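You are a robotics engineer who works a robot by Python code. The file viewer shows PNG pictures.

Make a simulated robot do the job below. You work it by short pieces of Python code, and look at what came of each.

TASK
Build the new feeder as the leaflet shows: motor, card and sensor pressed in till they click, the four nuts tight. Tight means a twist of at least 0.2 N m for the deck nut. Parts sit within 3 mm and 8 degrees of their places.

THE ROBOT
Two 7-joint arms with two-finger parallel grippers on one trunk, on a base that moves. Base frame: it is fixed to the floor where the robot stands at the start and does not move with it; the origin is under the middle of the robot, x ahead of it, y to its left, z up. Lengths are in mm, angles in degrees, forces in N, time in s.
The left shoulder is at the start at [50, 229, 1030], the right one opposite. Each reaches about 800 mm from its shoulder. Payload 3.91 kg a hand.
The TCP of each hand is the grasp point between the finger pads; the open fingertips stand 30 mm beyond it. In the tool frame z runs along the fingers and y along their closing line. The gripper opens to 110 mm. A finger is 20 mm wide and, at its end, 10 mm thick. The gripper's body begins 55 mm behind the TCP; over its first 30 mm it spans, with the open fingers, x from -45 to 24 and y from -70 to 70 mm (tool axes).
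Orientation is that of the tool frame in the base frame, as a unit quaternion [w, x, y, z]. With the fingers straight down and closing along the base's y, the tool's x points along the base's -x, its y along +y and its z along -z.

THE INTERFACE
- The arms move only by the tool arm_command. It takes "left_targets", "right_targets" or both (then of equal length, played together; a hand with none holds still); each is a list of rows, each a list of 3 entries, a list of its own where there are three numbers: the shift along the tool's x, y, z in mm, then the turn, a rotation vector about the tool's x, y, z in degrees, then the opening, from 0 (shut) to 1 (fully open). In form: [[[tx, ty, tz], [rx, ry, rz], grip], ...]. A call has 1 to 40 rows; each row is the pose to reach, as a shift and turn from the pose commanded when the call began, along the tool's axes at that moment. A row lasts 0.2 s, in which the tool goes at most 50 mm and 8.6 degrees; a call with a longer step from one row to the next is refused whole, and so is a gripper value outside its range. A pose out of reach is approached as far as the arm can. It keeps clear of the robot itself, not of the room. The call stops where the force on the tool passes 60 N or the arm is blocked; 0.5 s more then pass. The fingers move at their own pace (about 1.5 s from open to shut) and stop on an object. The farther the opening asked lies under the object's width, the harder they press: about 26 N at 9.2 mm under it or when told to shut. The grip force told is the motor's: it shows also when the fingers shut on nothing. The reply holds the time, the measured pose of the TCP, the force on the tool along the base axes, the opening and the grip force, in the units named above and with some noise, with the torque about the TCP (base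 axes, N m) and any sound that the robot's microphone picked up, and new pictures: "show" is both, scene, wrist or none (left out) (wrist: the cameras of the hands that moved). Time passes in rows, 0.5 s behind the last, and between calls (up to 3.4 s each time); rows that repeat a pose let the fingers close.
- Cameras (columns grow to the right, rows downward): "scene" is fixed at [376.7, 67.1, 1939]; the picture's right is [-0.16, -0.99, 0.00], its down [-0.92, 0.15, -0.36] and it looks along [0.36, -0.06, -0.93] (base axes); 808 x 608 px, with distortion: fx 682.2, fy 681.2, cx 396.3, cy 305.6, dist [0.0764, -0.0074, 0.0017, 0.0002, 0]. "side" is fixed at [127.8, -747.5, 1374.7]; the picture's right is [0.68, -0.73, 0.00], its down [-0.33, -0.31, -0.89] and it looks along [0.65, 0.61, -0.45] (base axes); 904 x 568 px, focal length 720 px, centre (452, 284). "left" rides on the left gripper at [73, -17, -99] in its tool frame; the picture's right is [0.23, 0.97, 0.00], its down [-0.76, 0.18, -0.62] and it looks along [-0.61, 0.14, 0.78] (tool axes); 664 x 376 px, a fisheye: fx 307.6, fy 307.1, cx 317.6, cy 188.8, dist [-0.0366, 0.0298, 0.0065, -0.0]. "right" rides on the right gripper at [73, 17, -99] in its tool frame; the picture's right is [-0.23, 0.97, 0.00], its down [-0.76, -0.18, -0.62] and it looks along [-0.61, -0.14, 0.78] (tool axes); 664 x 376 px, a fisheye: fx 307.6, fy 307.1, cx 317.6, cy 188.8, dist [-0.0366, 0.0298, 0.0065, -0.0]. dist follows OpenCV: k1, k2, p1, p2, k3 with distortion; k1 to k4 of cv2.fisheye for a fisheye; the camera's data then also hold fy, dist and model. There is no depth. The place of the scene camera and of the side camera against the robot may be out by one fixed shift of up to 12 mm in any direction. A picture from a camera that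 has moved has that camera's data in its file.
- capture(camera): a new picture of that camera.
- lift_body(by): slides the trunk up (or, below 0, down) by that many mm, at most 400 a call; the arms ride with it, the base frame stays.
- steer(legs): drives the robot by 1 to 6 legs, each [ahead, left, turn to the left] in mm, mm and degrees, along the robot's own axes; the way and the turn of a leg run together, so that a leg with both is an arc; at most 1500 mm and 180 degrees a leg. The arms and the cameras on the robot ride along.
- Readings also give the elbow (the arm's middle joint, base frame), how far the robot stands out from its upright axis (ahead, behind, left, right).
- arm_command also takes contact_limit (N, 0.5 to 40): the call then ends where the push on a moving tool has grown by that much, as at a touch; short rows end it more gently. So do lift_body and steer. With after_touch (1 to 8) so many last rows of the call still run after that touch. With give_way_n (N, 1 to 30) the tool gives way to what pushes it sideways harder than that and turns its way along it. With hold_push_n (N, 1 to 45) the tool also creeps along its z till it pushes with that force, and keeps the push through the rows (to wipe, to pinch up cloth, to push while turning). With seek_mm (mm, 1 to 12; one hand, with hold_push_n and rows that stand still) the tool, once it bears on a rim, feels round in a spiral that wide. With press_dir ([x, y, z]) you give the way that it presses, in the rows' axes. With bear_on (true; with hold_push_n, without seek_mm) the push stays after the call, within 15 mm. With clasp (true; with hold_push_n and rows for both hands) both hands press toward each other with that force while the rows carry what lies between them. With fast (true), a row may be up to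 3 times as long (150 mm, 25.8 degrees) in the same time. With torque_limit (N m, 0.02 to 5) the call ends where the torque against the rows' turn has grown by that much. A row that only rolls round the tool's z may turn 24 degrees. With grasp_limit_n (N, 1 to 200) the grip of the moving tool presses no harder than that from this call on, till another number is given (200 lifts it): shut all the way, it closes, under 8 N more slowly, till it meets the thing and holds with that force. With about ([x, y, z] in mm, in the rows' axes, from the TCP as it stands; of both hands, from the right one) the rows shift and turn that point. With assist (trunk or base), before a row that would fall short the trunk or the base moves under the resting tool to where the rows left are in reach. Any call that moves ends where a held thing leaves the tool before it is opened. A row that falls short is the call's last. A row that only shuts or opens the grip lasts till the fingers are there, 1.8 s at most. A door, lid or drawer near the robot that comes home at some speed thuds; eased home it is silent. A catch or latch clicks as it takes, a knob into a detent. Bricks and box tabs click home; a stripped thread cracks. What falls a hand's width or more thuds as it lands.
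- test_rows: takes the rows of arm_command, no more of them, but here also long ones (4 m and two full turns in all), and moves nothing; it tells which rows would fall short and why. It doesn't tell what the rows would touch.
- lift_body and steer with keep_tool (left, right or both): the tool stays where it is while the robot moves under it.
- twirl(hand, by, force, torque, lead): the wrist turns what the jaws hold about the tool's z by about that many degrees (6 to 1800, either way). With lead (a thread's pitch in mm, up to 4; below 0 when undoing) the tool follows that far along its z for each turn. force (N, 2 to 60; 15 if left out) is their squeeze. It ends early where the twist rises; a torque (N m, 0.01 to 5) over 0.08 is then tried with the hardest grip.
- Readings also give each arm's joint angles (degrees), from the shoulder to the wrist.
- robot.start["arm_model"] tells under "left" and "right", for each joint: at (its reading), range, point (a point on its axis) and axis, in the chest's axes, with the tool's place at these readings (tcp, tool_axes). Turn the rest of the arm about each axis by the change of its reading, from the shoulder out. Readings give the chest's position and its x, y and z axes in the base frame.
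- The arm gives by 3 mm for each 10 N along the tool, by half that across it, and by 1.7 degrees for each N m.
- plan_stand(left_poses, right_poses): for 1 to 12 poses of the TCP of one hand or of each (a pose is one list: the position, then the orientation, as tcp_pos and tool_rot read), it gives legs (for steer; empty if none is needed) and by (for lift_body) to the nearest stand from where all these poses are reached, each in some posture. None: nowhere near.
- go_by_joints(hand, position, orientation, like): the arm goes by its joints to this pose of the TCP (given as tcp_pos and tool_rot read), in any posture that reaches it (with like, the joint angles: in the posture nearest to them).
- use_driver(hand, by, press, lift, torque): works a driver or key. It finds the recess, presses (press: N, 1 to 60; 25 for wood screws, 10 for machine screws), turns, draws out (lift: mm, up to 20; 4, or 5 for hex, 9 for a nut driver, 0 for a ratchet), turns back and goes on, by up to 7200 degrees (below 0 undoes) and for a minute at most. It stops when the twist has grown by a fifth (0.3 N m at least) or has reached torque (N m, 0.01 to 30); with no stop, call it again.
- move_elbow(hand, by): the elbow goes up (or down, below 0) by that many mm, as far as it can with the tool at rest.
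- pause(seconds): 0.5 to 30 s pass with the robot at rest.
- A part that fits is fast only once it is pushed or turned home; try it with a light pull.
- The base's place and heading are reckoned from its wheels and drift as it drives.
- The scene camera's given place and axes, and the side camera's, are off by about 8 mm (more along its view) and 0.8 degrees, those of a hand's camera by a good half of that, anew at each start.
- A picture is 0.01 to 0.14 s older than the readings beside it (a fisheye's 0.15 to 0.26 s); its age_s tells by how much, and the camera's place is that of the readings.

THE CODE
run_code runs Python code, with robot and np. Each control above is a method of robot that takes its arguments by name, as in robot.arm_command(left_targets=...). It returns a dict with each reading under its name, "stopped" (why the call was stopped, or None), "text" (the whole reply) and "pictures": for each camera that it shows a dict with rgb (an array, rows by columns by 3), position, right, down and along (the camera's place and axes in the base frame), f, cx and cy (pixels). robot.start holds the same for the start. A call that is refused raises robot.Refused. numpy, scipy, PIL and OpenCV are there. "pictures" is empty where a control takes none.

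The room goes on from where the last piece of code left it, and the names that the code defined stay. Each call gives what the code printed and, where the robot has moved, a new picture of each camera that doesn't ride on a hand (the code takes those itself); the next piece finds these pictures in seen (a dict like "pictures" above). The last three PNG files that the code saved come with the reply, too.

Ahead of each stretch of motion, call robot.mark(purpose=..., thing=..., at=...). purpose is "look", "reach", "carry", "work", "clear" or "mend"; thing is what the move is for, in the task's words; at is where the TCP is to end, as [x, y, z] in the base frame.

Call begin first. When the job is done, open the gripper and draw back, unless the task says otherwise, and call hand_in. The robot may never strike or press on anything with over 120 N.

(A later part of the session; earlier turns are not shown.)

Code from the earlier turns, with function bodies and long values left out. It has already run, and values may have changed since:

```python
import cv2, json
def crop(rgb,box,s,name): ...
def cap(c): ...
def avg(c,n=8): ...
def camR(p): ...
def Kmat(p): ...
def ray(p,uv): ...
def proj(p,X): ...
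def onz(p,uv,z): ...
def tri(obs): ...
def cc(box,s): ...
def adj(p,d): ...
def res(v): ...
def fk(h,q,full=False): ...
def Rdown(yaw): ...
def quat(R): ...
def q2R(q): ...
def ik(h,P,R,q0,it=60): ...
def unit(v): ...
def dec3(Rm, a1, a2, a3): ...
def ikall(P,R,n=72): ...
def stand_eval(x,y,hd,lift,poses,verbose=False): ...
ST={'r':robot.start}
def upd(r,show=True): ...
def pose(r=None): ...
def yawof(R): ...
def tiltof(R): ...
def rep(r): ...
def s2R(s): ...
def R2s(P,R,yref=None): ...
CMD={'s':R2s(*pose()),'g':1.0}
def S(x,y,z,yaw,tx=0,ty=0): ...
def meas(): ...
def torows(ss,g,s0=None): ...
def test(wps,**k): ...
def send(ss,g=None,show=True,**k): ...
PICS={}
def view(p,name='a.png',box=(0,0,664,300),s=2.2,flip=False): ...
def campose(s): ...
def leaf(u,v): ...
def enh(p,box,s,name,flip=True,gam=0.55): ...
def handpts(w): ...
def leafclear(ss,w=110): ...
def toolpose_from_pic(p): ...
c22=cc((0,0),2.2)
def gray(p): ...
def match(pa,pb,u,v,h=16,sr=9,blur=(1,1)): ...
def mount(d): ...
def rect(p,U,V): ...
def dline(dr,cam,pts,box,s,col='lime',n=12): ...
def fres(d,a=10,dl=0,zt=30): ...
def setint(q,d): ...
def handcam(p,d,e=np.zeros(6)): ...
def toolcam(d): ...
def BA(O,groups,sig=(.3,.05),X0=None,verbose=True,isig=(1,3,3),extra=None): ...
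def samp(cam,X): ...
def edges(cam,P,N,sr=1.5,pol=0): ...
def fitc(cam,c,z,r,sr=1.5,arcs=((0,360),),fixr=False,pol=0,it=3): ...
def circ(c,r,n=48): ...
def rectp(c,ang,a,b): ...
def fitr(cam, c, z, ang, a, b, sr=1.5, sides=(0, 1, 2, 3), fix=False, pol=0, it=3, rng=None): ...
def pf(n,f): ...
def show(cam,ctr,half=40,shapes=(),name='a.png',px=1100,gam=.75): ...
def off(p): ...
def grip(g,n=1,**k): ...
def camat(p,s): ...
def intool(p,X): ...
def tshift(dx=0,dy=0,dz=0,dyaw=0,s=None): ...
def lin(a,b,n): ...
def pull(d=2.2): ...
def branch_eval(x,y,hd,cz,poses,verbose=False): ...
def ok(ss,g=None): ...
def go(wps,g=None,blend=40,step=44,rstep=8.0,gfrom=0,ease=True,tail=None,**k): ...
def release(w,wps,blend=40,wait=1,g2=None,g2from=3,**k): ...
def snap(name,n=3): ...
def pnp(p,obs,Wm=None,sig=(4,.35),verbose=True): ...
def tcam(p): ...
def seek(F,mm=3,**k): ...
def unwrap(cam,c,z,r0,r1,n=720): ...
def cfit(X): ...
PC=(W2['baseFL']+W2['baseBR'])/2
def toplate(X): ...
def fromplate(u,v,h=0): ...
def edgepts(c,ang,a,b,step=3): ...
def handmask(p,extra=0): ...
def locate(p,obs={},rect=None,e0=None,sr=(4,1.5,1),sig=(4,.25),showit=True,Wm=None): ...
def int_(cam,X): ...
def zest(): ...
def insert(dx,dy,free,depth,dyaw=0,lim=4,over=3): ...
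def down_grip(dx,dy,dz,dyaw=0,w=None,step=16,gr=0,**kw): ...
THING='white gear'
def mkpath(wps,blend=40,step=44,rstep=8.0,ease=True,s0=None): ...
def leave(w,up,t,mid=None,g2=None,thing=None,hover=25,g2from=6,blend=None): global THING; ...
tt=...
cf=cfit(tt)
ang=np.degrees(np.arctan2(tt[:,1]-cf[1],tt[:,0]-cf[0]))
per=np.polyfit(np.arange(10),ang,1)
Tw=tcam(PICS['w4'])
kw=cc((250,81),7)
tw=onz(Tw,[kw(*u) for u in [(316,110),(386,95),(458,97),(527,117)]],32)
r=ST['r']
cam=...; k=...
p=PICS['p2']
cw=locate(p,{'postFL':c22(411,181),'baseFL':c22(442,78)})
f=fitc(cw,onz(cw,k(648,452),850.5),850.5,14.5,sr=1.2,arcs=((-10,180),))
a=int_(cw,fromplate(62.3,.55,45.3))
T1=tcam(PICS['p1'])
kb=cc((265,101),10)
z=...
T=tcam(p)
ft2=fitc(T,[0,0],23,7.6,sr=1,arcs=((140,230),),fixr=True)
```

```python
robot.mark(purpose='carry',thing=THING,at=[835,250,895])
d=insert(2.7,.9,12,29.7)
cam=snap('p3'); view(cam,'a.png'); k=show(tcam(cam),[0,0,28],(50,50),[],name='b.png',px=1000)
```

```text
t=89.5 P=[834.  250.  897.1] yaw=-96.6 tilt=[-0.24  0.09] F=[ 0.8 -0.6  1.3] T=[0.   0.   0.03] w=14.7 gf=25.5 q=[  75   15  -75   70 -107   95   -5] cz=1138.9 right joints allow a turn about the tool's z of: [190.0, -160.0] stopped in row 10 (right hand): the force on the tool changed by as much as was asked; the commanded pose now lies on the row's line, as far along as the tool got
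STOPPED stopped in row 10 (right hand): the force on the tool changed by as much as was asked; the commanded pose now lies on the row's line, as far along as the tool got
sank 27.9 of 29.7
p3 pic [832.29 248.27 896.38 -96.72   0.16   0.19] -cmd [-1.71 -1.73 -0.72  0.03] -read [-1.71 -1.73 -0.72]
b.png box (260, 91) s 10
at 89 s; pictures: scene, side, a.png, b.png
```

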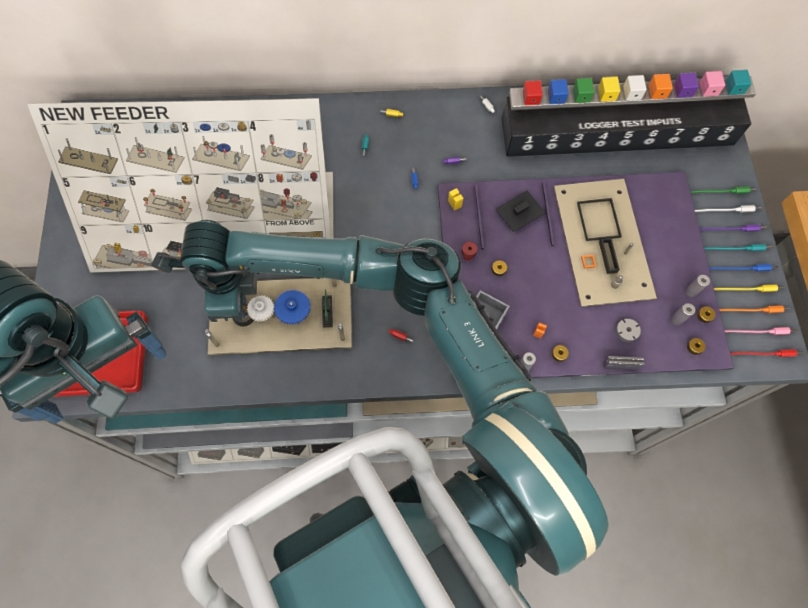

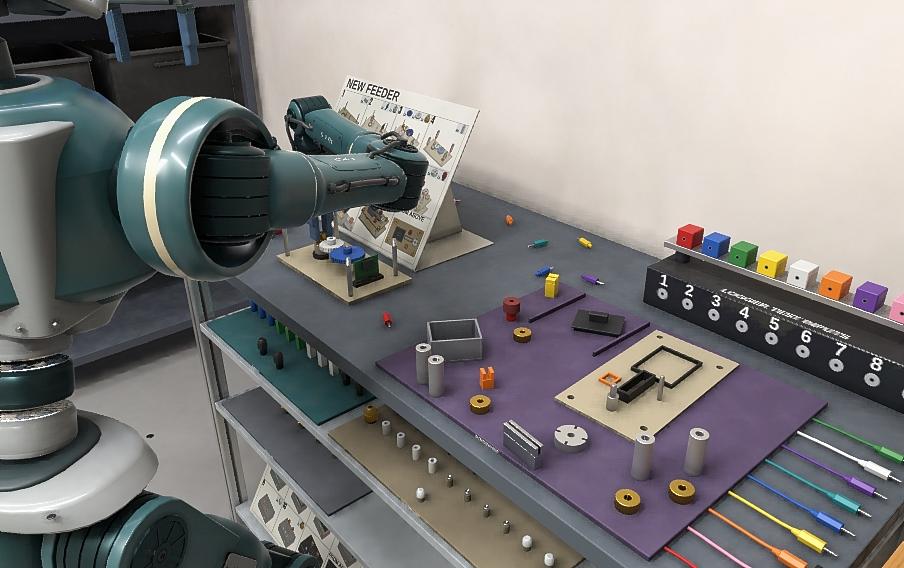

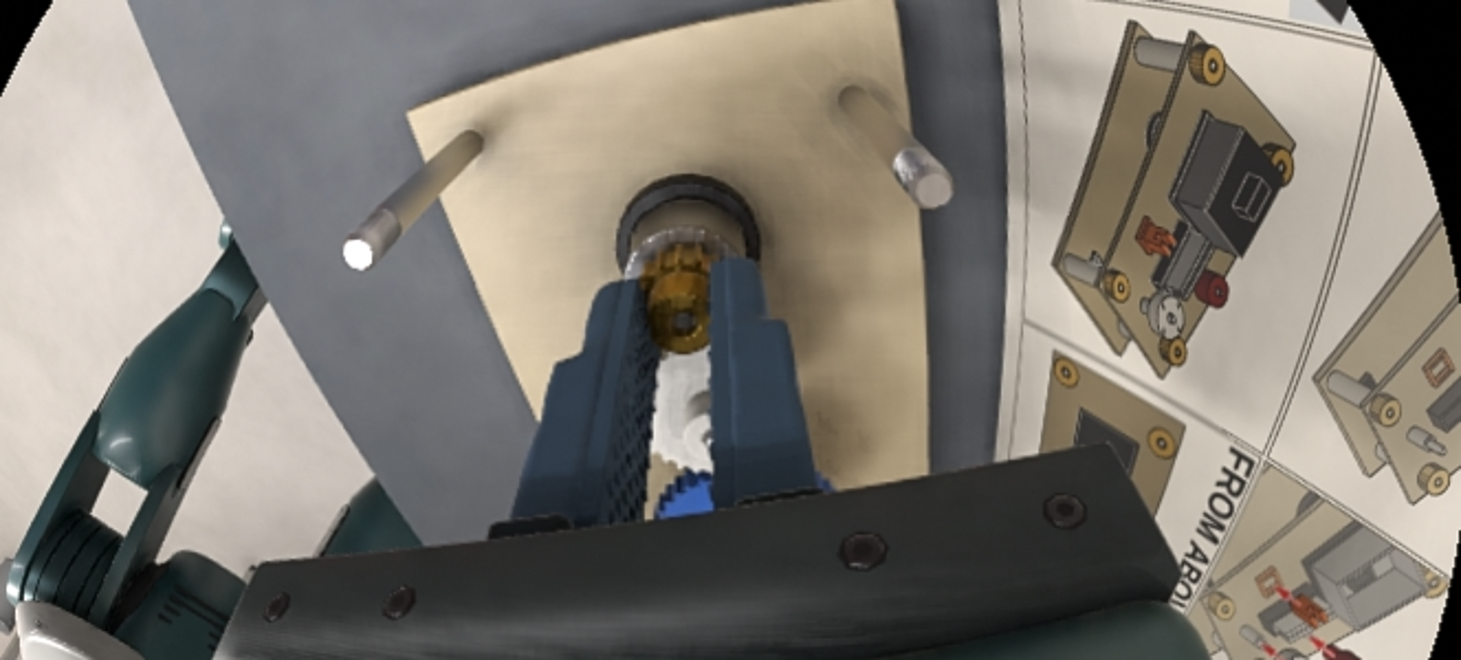

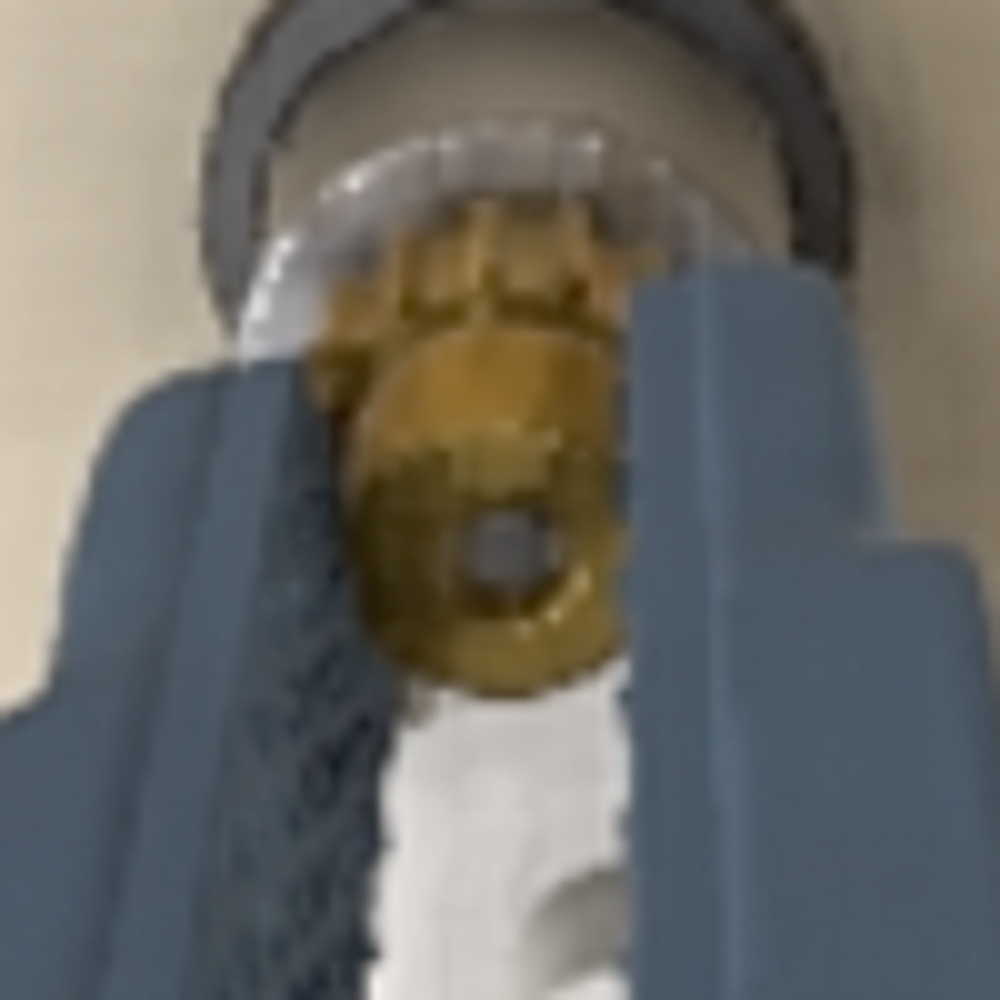

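```python
cw=locate(PICS['p3'],{'postFL':c22(357,253),'baseFL':c22(406,112)}); print('pinion top h',cw['P'][2]-22.5-PC[2])
t=S(753,-517,925,-110)
leave(32,55,t,S(850,-150,955,-105),thing='spacer',hover=28)
cam=snap('s4a'); view(cam,'a.png'); k=show(cam,[753,-517,870],(45,45),[],name='b.png',px=900)
```

```text
e [ 2.08 -0.41 -2.13 -0.09 -0.27 -0.13] +- [0.2  0.1  0.11 0.08 0.13 0.05] edges 109 mad 0.08 pts [-0.  -0.  -0.2  0. ]
tool in map [834.38 247.86 894.26 -96.85   0.07  -0.08]
pinion top h 47.19759399432701
t=94.9 P=[ 753.  -517.8  926.3] yaw=-110.1 tilt=[-0.31 -0.36] F=[ 0.8 -0.1  0.3] T=[ 0.03 -0.02  0.01] w=31.6 gf=0.0 q=[ 67 118 -88  78 -76  75 -86] cz=1141.0 right joints allow a turn about the tool's z of: [330.0, -80.0]
s4a pic [ 752.38 -518.14  927.2  -109.96   -0.21    0.09] -cmd [-0.62 -1.14  2.2   0.04] -read [-0.62 -0.34  0.9 ]
b.png box (266, 68) s 10
at 95 s; pictures: scene, side, a.png, b.png
```

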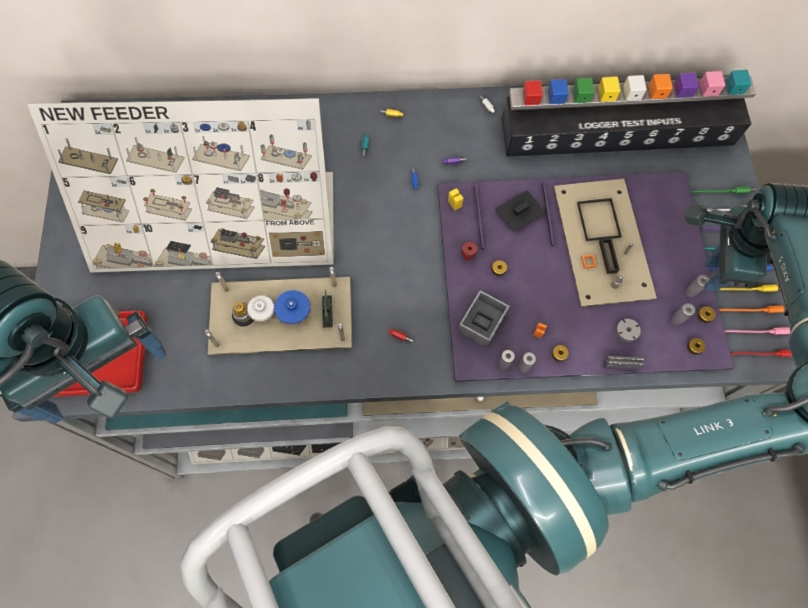

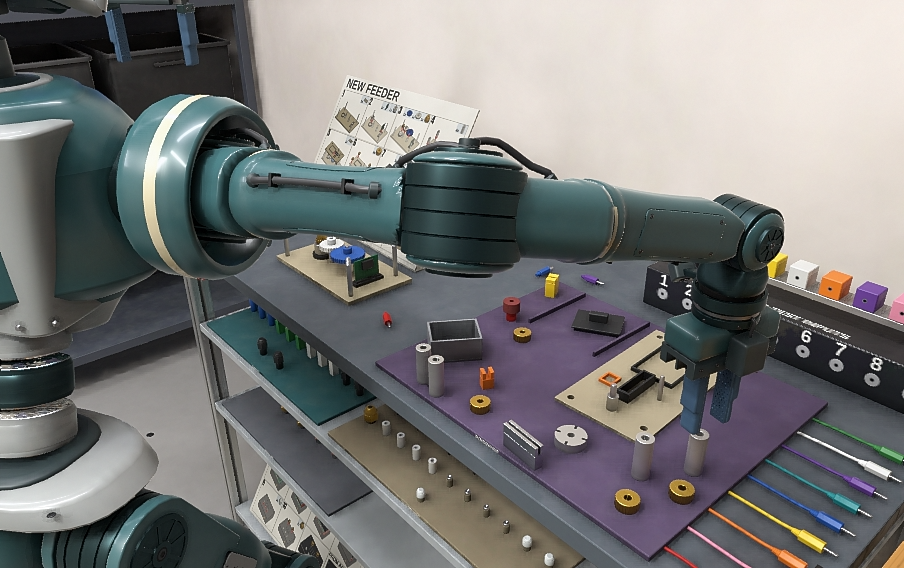

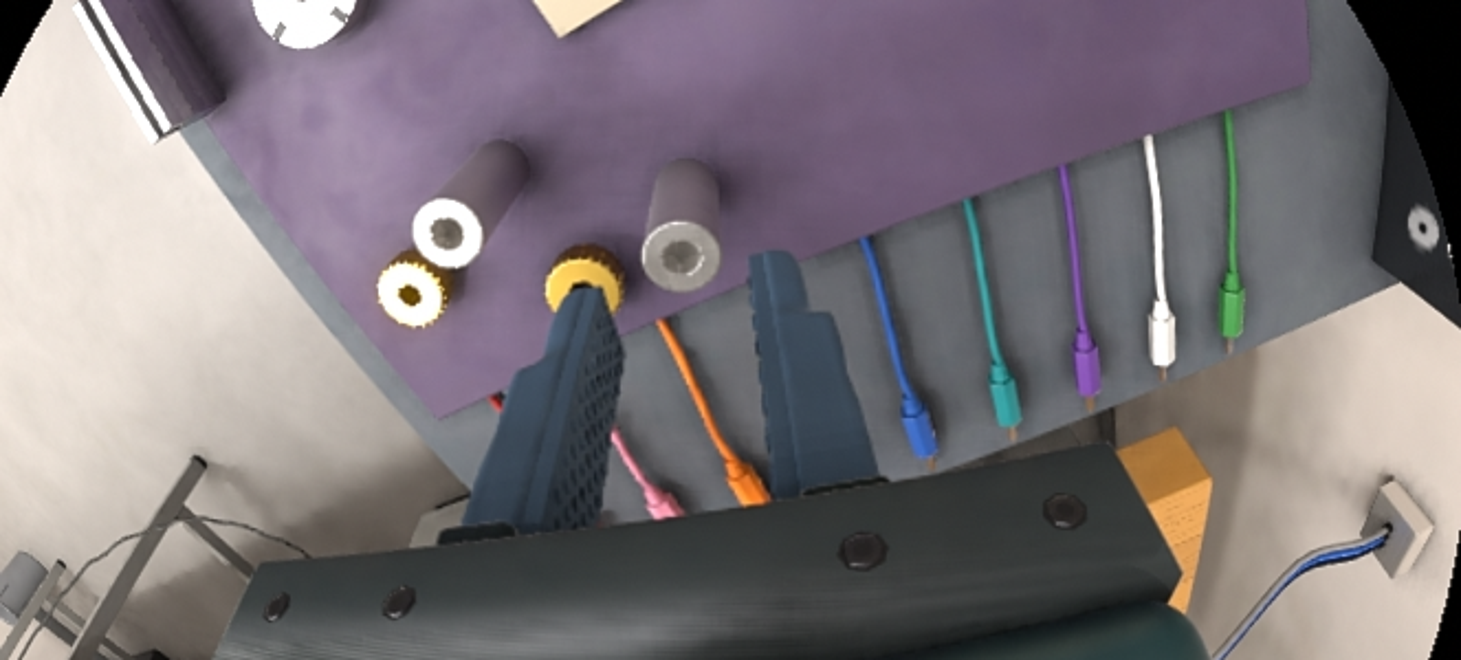

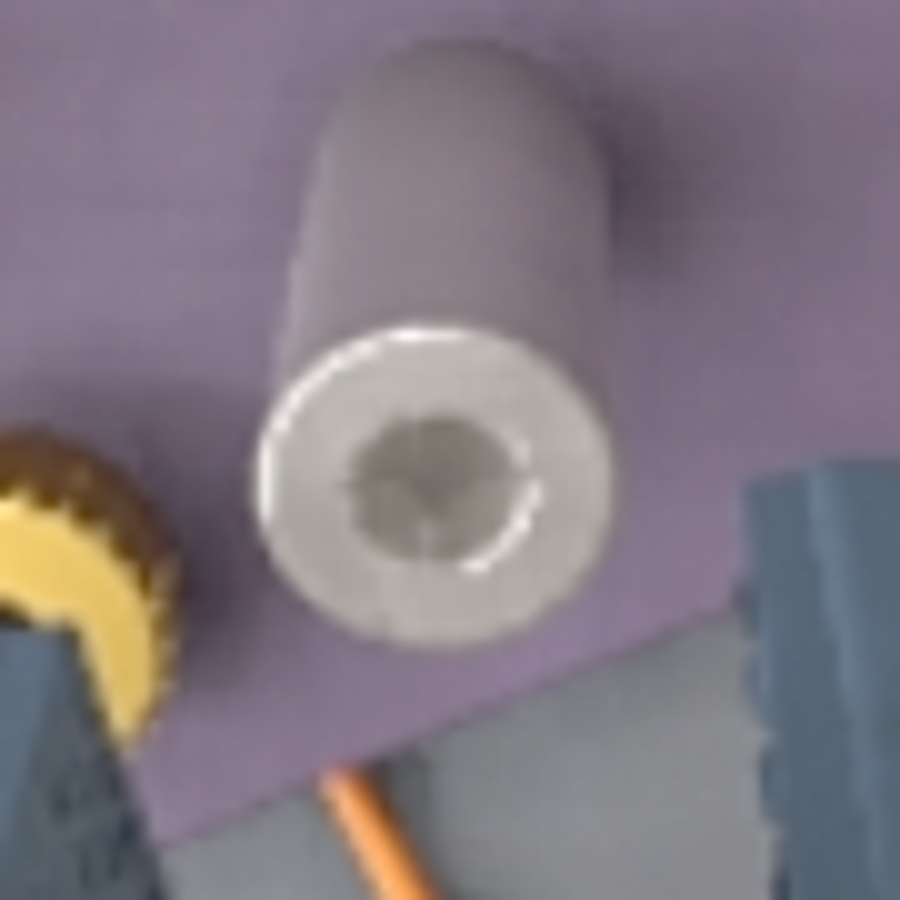

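```python
p=PICS['s4a']; T=tcam(p)
for z in (47,49,51):
    ft=fitc(T,onz(T,k(433,487),z),z,9.8,sr=1); pf('top',ft); print('  bottom near edge',onz(T,k(458,40),z+52))
z=49; ft=fitc(T,onz(T,k(433,487),z),z,9.8,sr=1)
down_grip(ft['c'][0],ft['c'][1],z-9)
cam=snap('s4b'); k=show(tcam(cam),[0,0,25],(50,60),[],name='b.png',px=900)
POST={'FL':(105.1,50.3),'BL':(93.3,-49.8),'FR':(-105,50),'BR':(-92.9,-50.1)}
def postxy(n): return fromplate(*POST[n])[:2]+[0.2,1.0]
r=ST['r']
if 16<r['right_grip_width']<21:
    c=CMD['s']; t=S(*postxy('BL'),968,-96.75)
    robot.mark(purpose='carry',thing=THING,at=t[:3].tolist())
    go([c+[0,0,90,0,0,0],S(860,-100,985,-103),t+[-5,-25,15,0,0,0],t],blend=[25,150,20])
    cam=snap('s4c'); view(cam,'a.png'); k=show(tcam(cam),[0,0,45],(60,70),[],name='c.png',px=1200)
```

```text
top [ 4.67 -0.22 47.  ] r=9.60 mad=0.06 n=72.00
  bottom near edge [13.84  2.   99.  ]
top [ 3.75 -0.51 49.  ] r=9.73 mad=0.06 n=72.00
  bottom near edge [ 13.25   1.81 101.  ]
top [ 2.83 -0.8  51.  ] r=9.86 mad=0.06 n=72.00
  bottom near edge [ 12.66   1.62 103.  ]
t=97.0 P=[ 754.1 -513.9  887.8] yaw=-110.0 tilt=[-0.12 -0.23] F=[-0.4  1.   1.1] T=[-0.04 -0.02  0.02] w=18.6 gf=26.2 q=[ 68 116 -94  78 -75  69 -85] cz=1137.3 right joints allow a turn about the tool's z of: [330.0, -80.0]
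s4b pic [ 753.81 -514.8   886.99 -110.04   -0.22    0.2 ] -cmd [ 0.01 -1.5   1.99 -0.04] -read [-0.29 -0.9  -0.81]
b.png box (260, 84) s 7
t=102.1 P=[889.2 274.8 967.1] yaw=-96.5 tilt=[-0.01 -0.16] F=[ 0.1 -0.4 -0.6] T=[-0.03  0.    0.01] w=18.6 gf=26.7 q=[  86    6  -76   46 -102   98  -18] cz=1139.0 right joints allow a turn about the tool's z of: [190.0, -150.0]
s4c pic [888.14 272.35 966.1  -96.67  -0.01  -0.03] -cmd [ 0.25 -1.17 -1.9   0.08] -read [-1.06 -2.45 -1.  ]
c.png box (251, 55) s 8
at 102 s; pictures: scene, side, b.png, a.png, c.png
```

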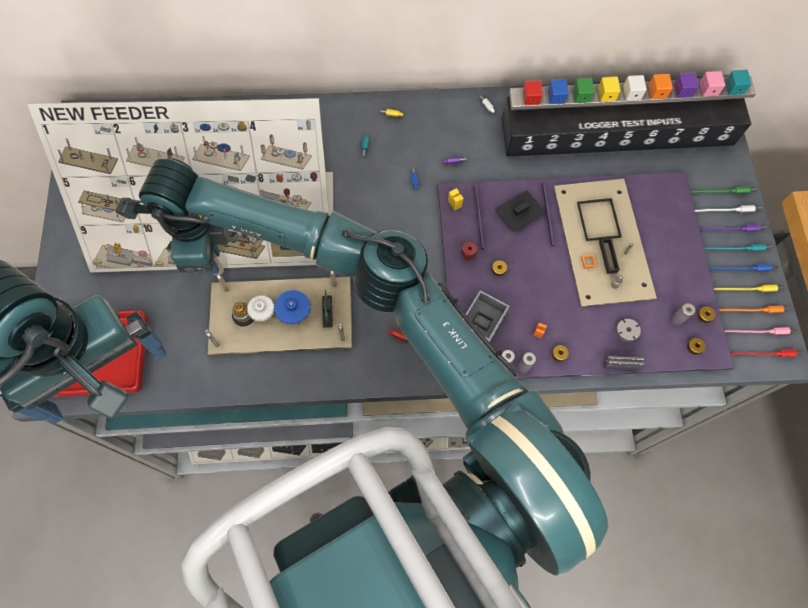

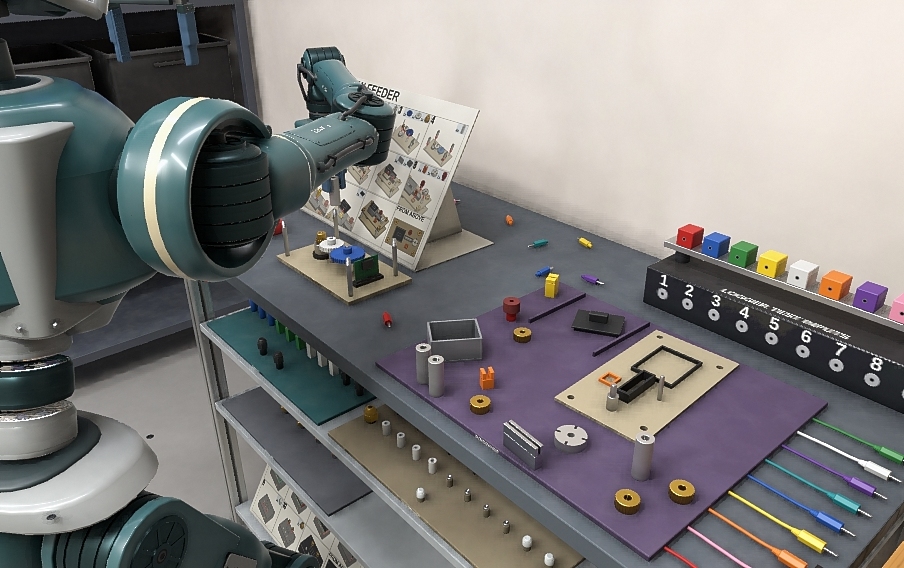

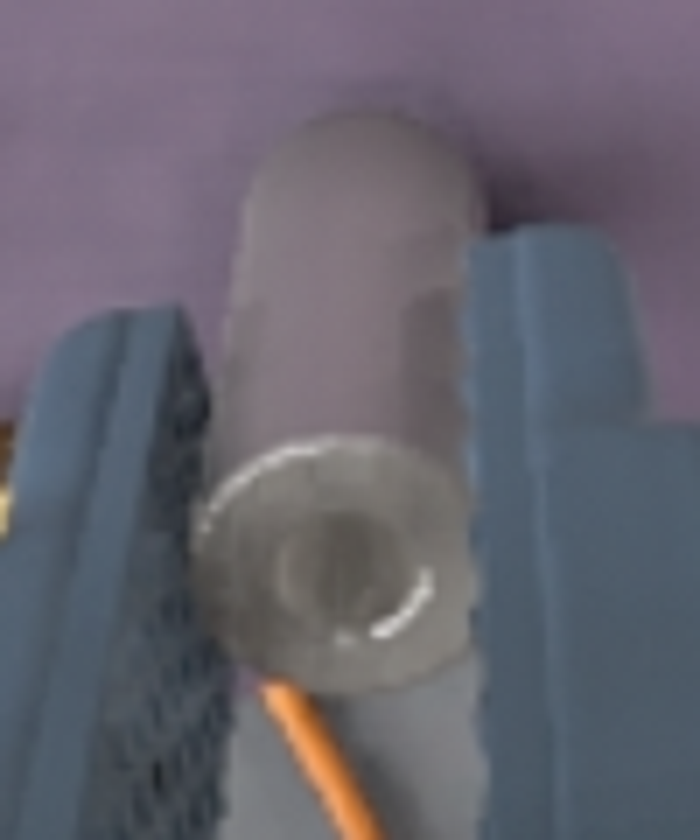

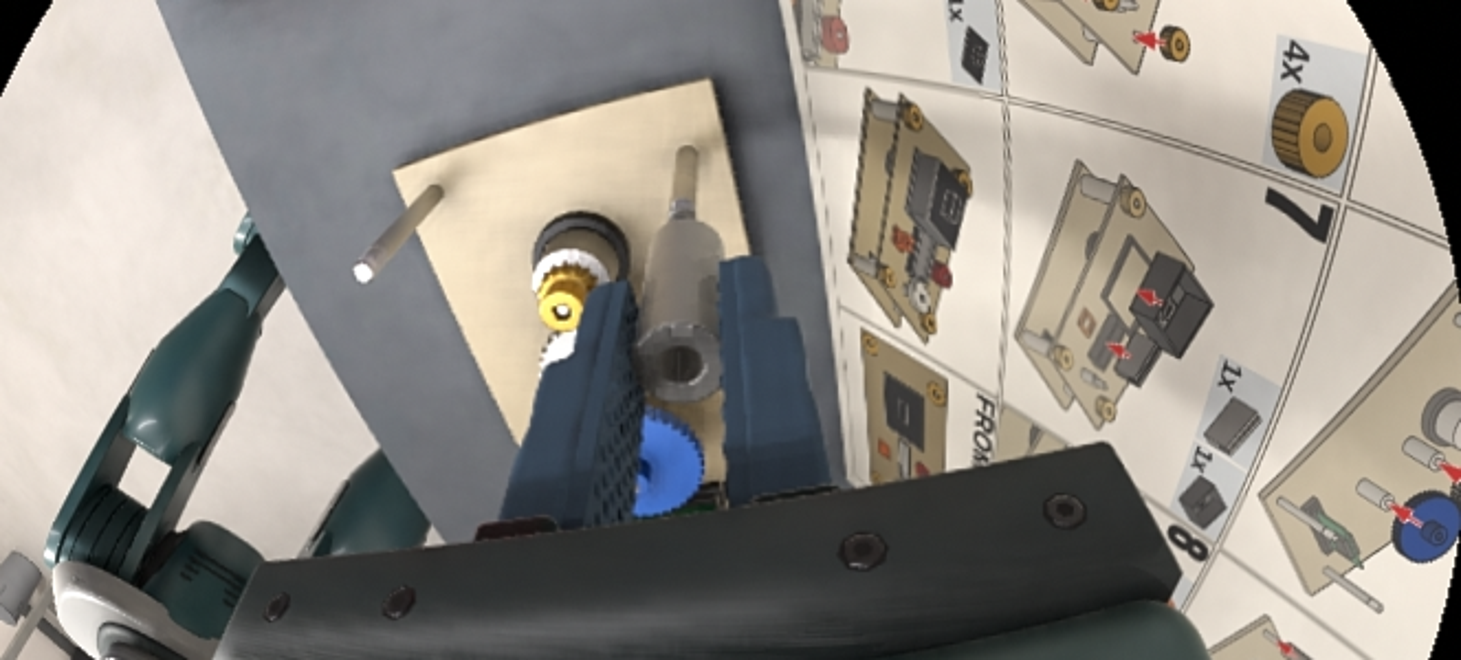

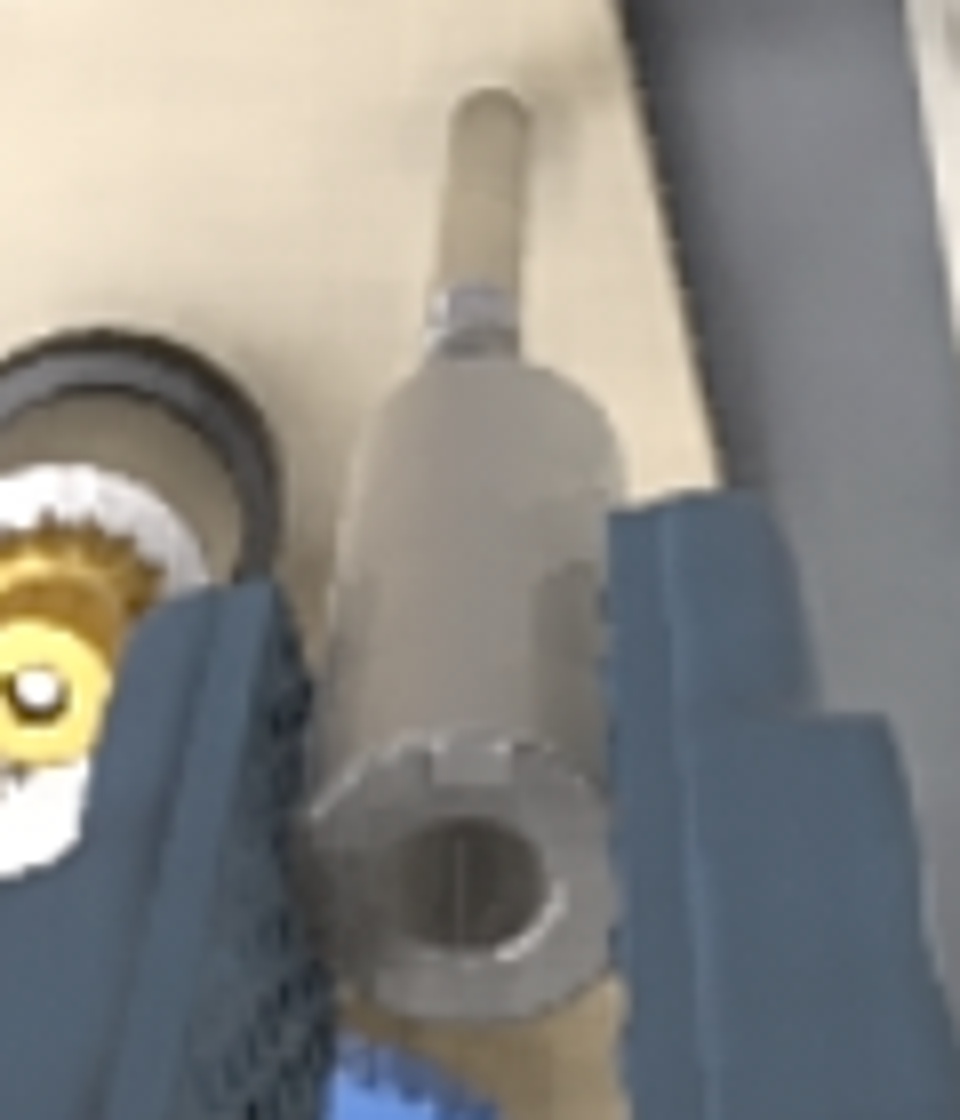

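```python
p=PICS['s4c']; T=tcam(p)
cw=locate(p,{'postFL':c22(362,271),'baseFL':c22(394,171)})
a=int_(cw,fromplate(*POST['BL'],69.4)); print('post top',a,'post foot',int_(cw,fromplate(*POST['BL'],0)))
print('seen foot',onz(T,k(492,88),int_(cw,fromplate(*POST['BL'],0))[2])-[4,0,0],'seen collar',onz(T,k(475,287),a[2]+15)-[4,0,0])
for z in (8,10,12):
    ft=fitc(T,onz(T,k(468,880),z),z,9.75,sr=.8,arcs=((-70,30),(140,230))); pf('top',ft)
    fb=fitc(T,onz(T,k(490,358),z+52)-[9.75,0,0],z+52,9.75,sr=.8,arcs=((-70,-25),(25,65)),fixr=True); pf('  bottom',fb)
f=fitc(cw,onz(cw,c22(561,311),870.5),870.5,7.6,sr=1); pf('pinion',f); print([toplate(onz(cw,proj(cw,f['c']),PC[2]+h)) for h in (44,46,48)])
k=show(T,[0,0,45],(60,70),[ft,fb,circ(a,4),circ(a+[0,0,15],4)],name='c.png',px=1200)
```

```text
e [ 0.2  -3.1   0.24  0.14 -0.21 -0.1 ] +- [0.39 0.4  0.36 0.15 0.16 0.07] edges 102 mad 0.07 pts [-0.   0.1 -1.   0.3]
tool in map [888.34 269.25 966.34 -96.77   0.13  -0.24]
post top [ 2.97 -1.32 72.38] post foot [  2.77  -1.59 141.78]
seen foot [  2.24  -0.32 141.78] seen collar [ 0.61 -0.8  87.38]
top [-0.12 -0.34  8.  ] r=9.56 mad=0.14 n=30.00
numpy/_core/fromnumeric.py:3860: RuntimeWarning: Mean of empty slice.
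  return _methods._mean(a, axis=axis, dtype=dtype,
numpy/_core/_methods.py:144: RuntimeWarning: invalid value encountered in scalar divide
  ret = ret.dtype.type(ret / rcount)
  bottom [-0.82  2.14 60.  ] r=9.75 mad=nan n=0.00
top [-1.44 -0.74 10.  ] r=9.73 mad=0.14 n=31.00
  bottom [-1.61  1.91 62.  ] r=9.75 mad=nan n=0.00
top [-2.75 -1.17 12.  ] r=9.91 mad=0.14 n=31.00
  bottom [-2.39  1.64 64.  ] r=9.75 mad=0.00 n=1.00
pinion [833.96 247.85 870.5 ] r=7.68 mad=0.17 n=58.00
[array([61.52,  1.38, 44.  ]), array([62.54,  0.65, 46.  ]), array([63.55, -0.08, 48.  ])]
c.png box (251, 55) s 8
at 102 s; pictures: c.png
```

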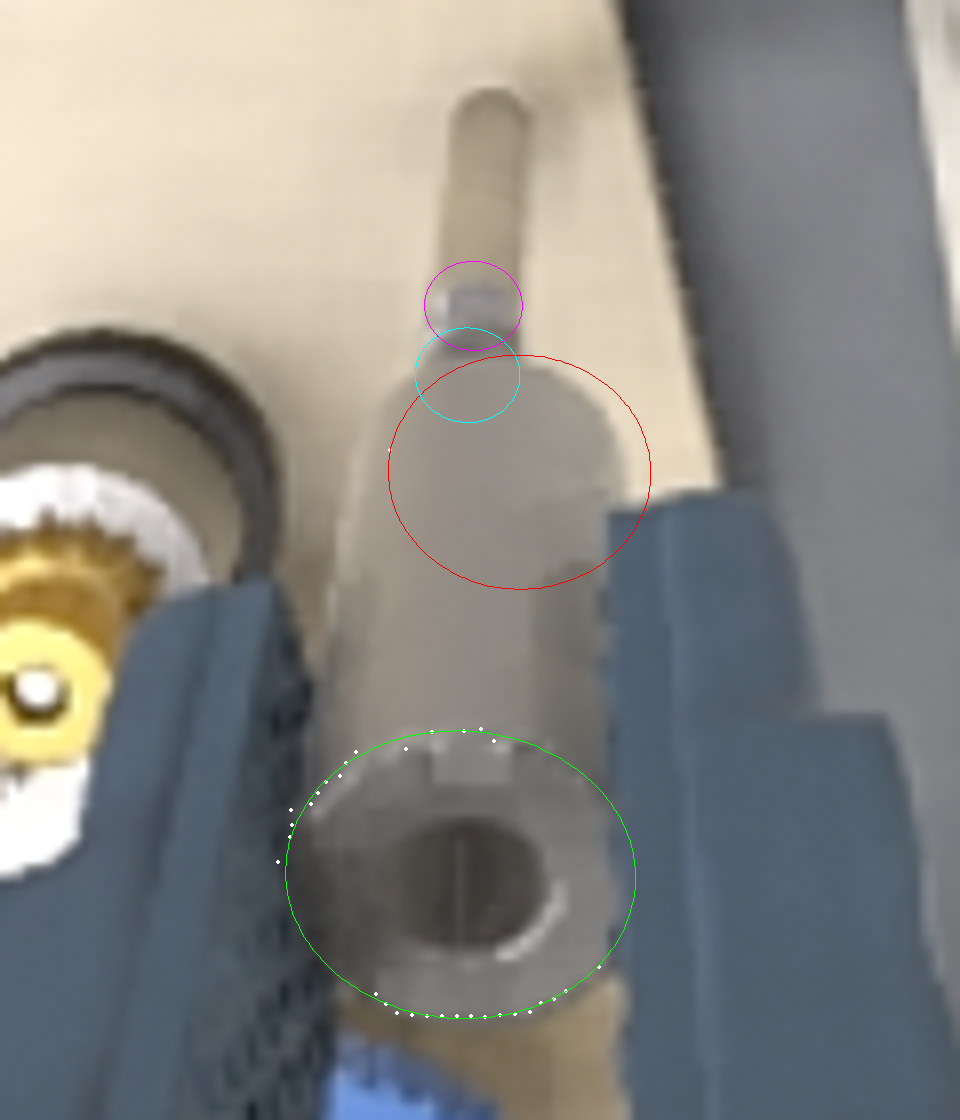

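```python
r=upd(robot.pause(seconds=0.5))
cam=snap('s4d')
a_=gray(PICS['s4c']).astype(np.float32); b_=gray(PICS['s4d']).astype(np.float32)
for box in ((150,60,230,140),(290,20,350,80),(400,30,560,150)):
    x0,y0,x1,y1=box; print(cv2.phaseCorrelate(a_[y0:y1,x0:x1].copy(),b_[y0:y1,x0:x1].copy(),cv2.createHanningWindow((x1-x0,y1-y0),cv2.CV_32F)))
view(cam,'a.png')
```

```text
t=102.6 P=[889.3 274.7 966.8] yaw=-96.5 tilt=[-0.01 -0.16] F=[ 1.3  0.4 -0.5] T=[ 0.    0.   -0.01] w=18.6 gf=25.7 q=[  86    6  -76   46 -102   97  -18] cz=1139.0
s4d pic [888.23 272.2  965.79 -96.71   0.01   0.  ] -cmd [ 0.34 -1.32 -2.21  0.04] -read [-1.07 -2.5  -1.01]
((-0.7516899933405554, 1.916527011882387), 0.9598942637443543)
((0.07539721664848997, 1.903688238460262), 0.9335717341966099)
((0.015994983446361744, 2.857857603880575), 0.8860613441467285)
at 103 s; pictures: scene, side, a.png
```

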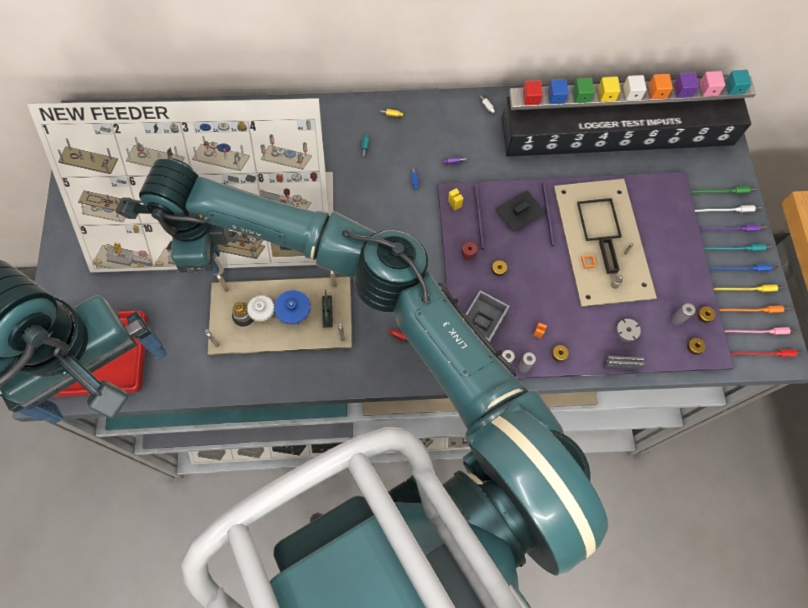

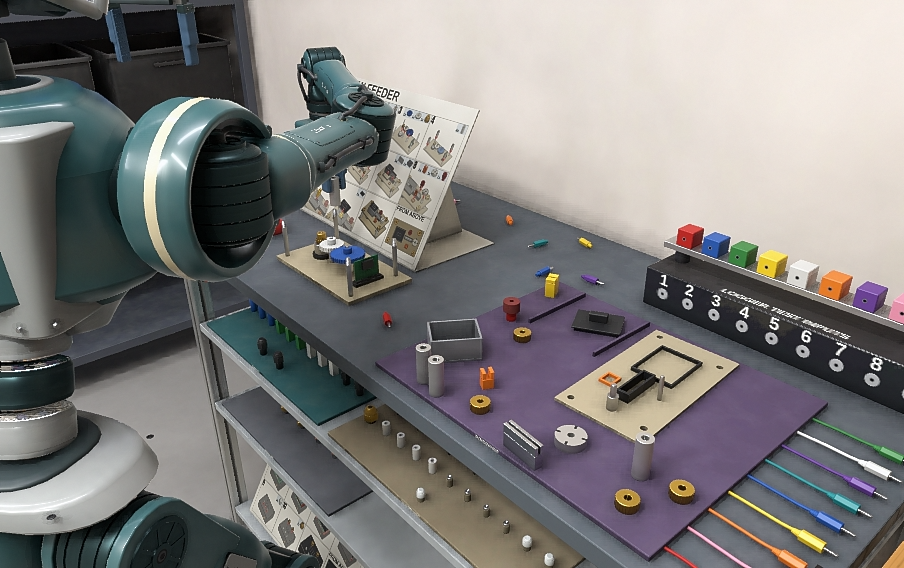

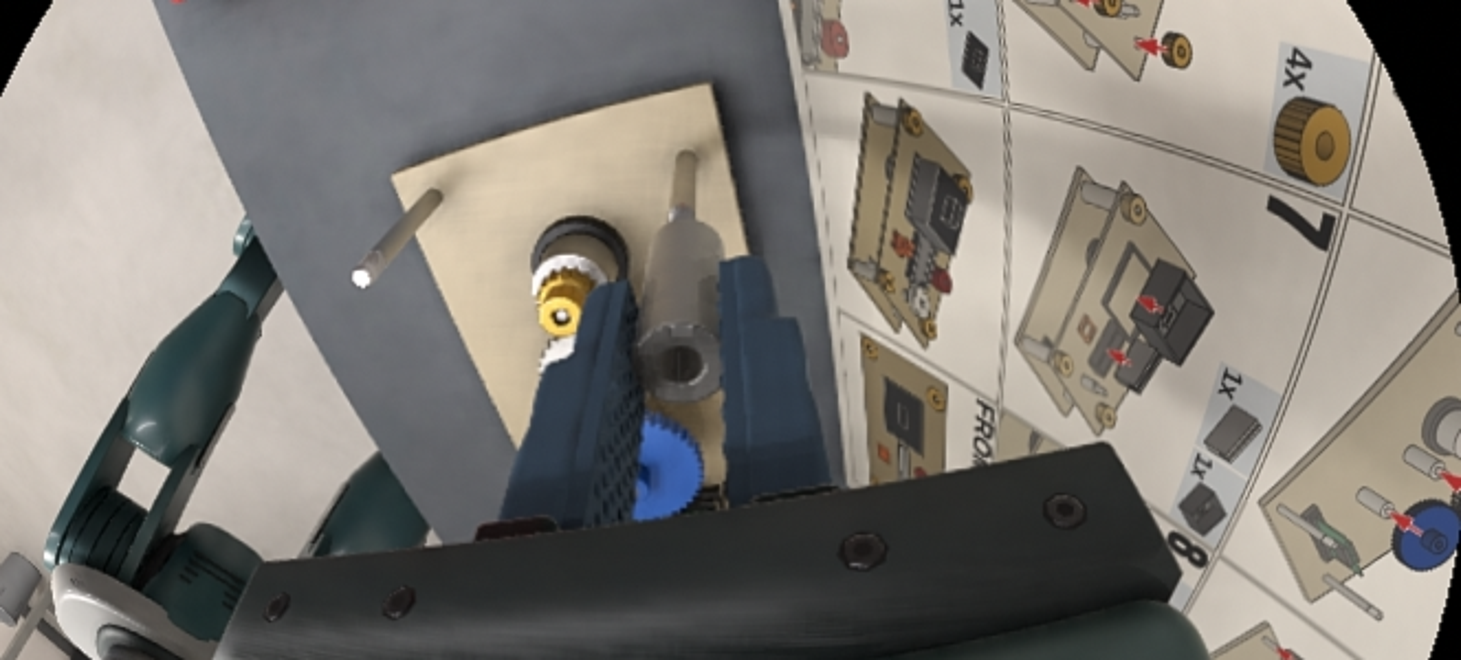

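```python
_snap=snap
def snap(name,n=3,settle=False):
    if settle: upd(robot.pause(seconds=0.5),False)
    return _snap(name,n)
def nearc(T,uv,z,r):
    X=onz(T,uv,z); d=unit(T['position'][:2]-X[:2]); return X-np.r_[d*r,0]
p=PICS['s4d']; T=tcam(p)
cw=locate(p,{'postFL':c22(360,277),'baseFL':c22(392,175)})
a=int_(cw,fromplate(*POST['BL'],69.4)); print('post top',a)
fb=fitc(T,nearc(T,k(490,358),61.7,9.75),61.7,9.75,sr=.8,arcs=((-70,-10),(45,90)),fixr=True); pf('  bottom',fb)
k=show(T,[0,0,45],(60,70),[fb,circ(a,4),circ(a+[0,0,15],4),circ(a+[0,0,69.4],4)],name='c.png',px=1200)
```

```text
e [ 0.94 -1.78 -1.15  0.09 -0.16 -0.03] +- [0.37 0.37 0.35 0.14 0.15 0.07] edges 102 mad 0.08 pts [-0.   0.  -0.8  0.2]
tool in map [889.17 270.42 964.65 -96.73   0.09  -0.16]
post top [ 1.78 -1.9  70.69]
  bottom [-1.03 -0.27 61.7 ] r=9.75 mad=0.07 n=18.00
c.png box (251, 55) s 8
at 103 s; pictures: c.png
```

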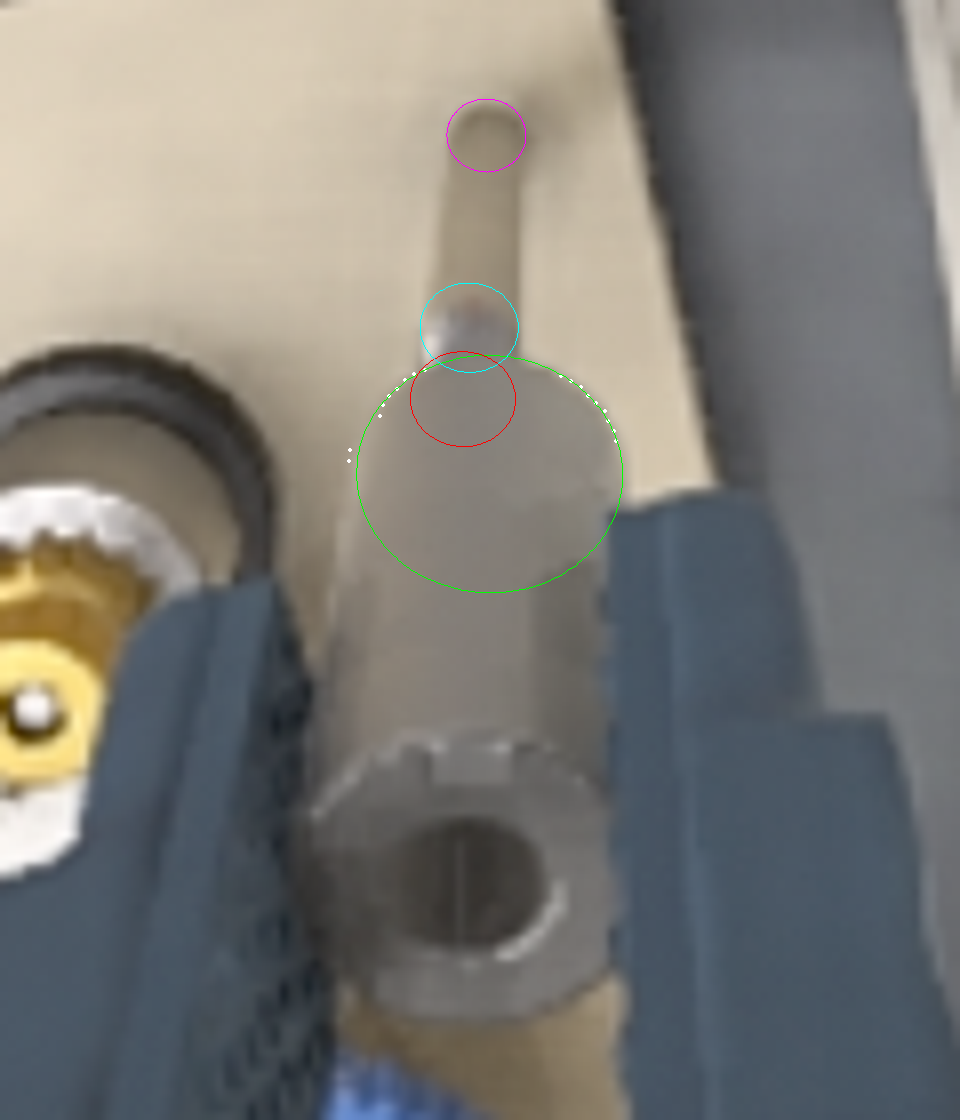

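```python
def insert(dx,dy,free,depth,dyaw=0,lim=4,over=3):
    z0=CMD['s'][2]; y=CMD['s'][3]+dyaw
    a=tshift(dx,dy,-max(0,free-4.5),dyaw); b=tshift(dx,dy,-(depth+over),dyaw)
    n1=max(2,int(np.ceil(max(0,free-4.5)/5))); a2=a-[0,0,min(8,a[2]-b[2]-1),0,0,0]; n2=int(np.ceil((a2[2]-b[2])/4.8))
    r=send(lin(CMD['s'],a,n1)+lin(a,a2,3)+lin(a2,b,n2),contact_limit=lim); CMD['s'][3:]=[y,0,0]
    print('sank',round(z0-zest(),1),'of',round(depth,1)); return z0-zest()
robot.mark(purpose='carry',thing=THING,at=[887,276,889])
d=insert(2.35,-1.25,9,78.4,lim=5)
cam=snap('s4e'); view(cam,'a.png')
```

```text
t=107.6 P=[886.1 276.1 889.3] yaw=-96.5 tilt=[-0.01 -0.16] F=[ 0.8 -0.1  1.1] T=[ 0.01 -0.02  0.03] w=18.6 gf=25.7 q=[  80    5  -79   44 -105   90  -19] cz=1138.9 right joints allow a turn about the tool's z of: [190.0, -150.0] stopped in row 20 (right hand): the force on the tool changed by as much as was asked; the commanded pose now lies on the row's line, as far along as the tool got
STOPPED stopped in row 20 (right hand): the force on the tool changed by as much as was asked; the commanded pose now lies on the row's line, as far along as the tool got
sank 78.7 of 78.4
s4e pic [886.46 274.37 889.7  -96.58  -0.04  -0.1 ] -cmd [ 0.36 -1.73  0.4   0.17] -read [ 0.36 -1.73  0.4 ]
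at 108 s; pictures: scene, side, a.png
```

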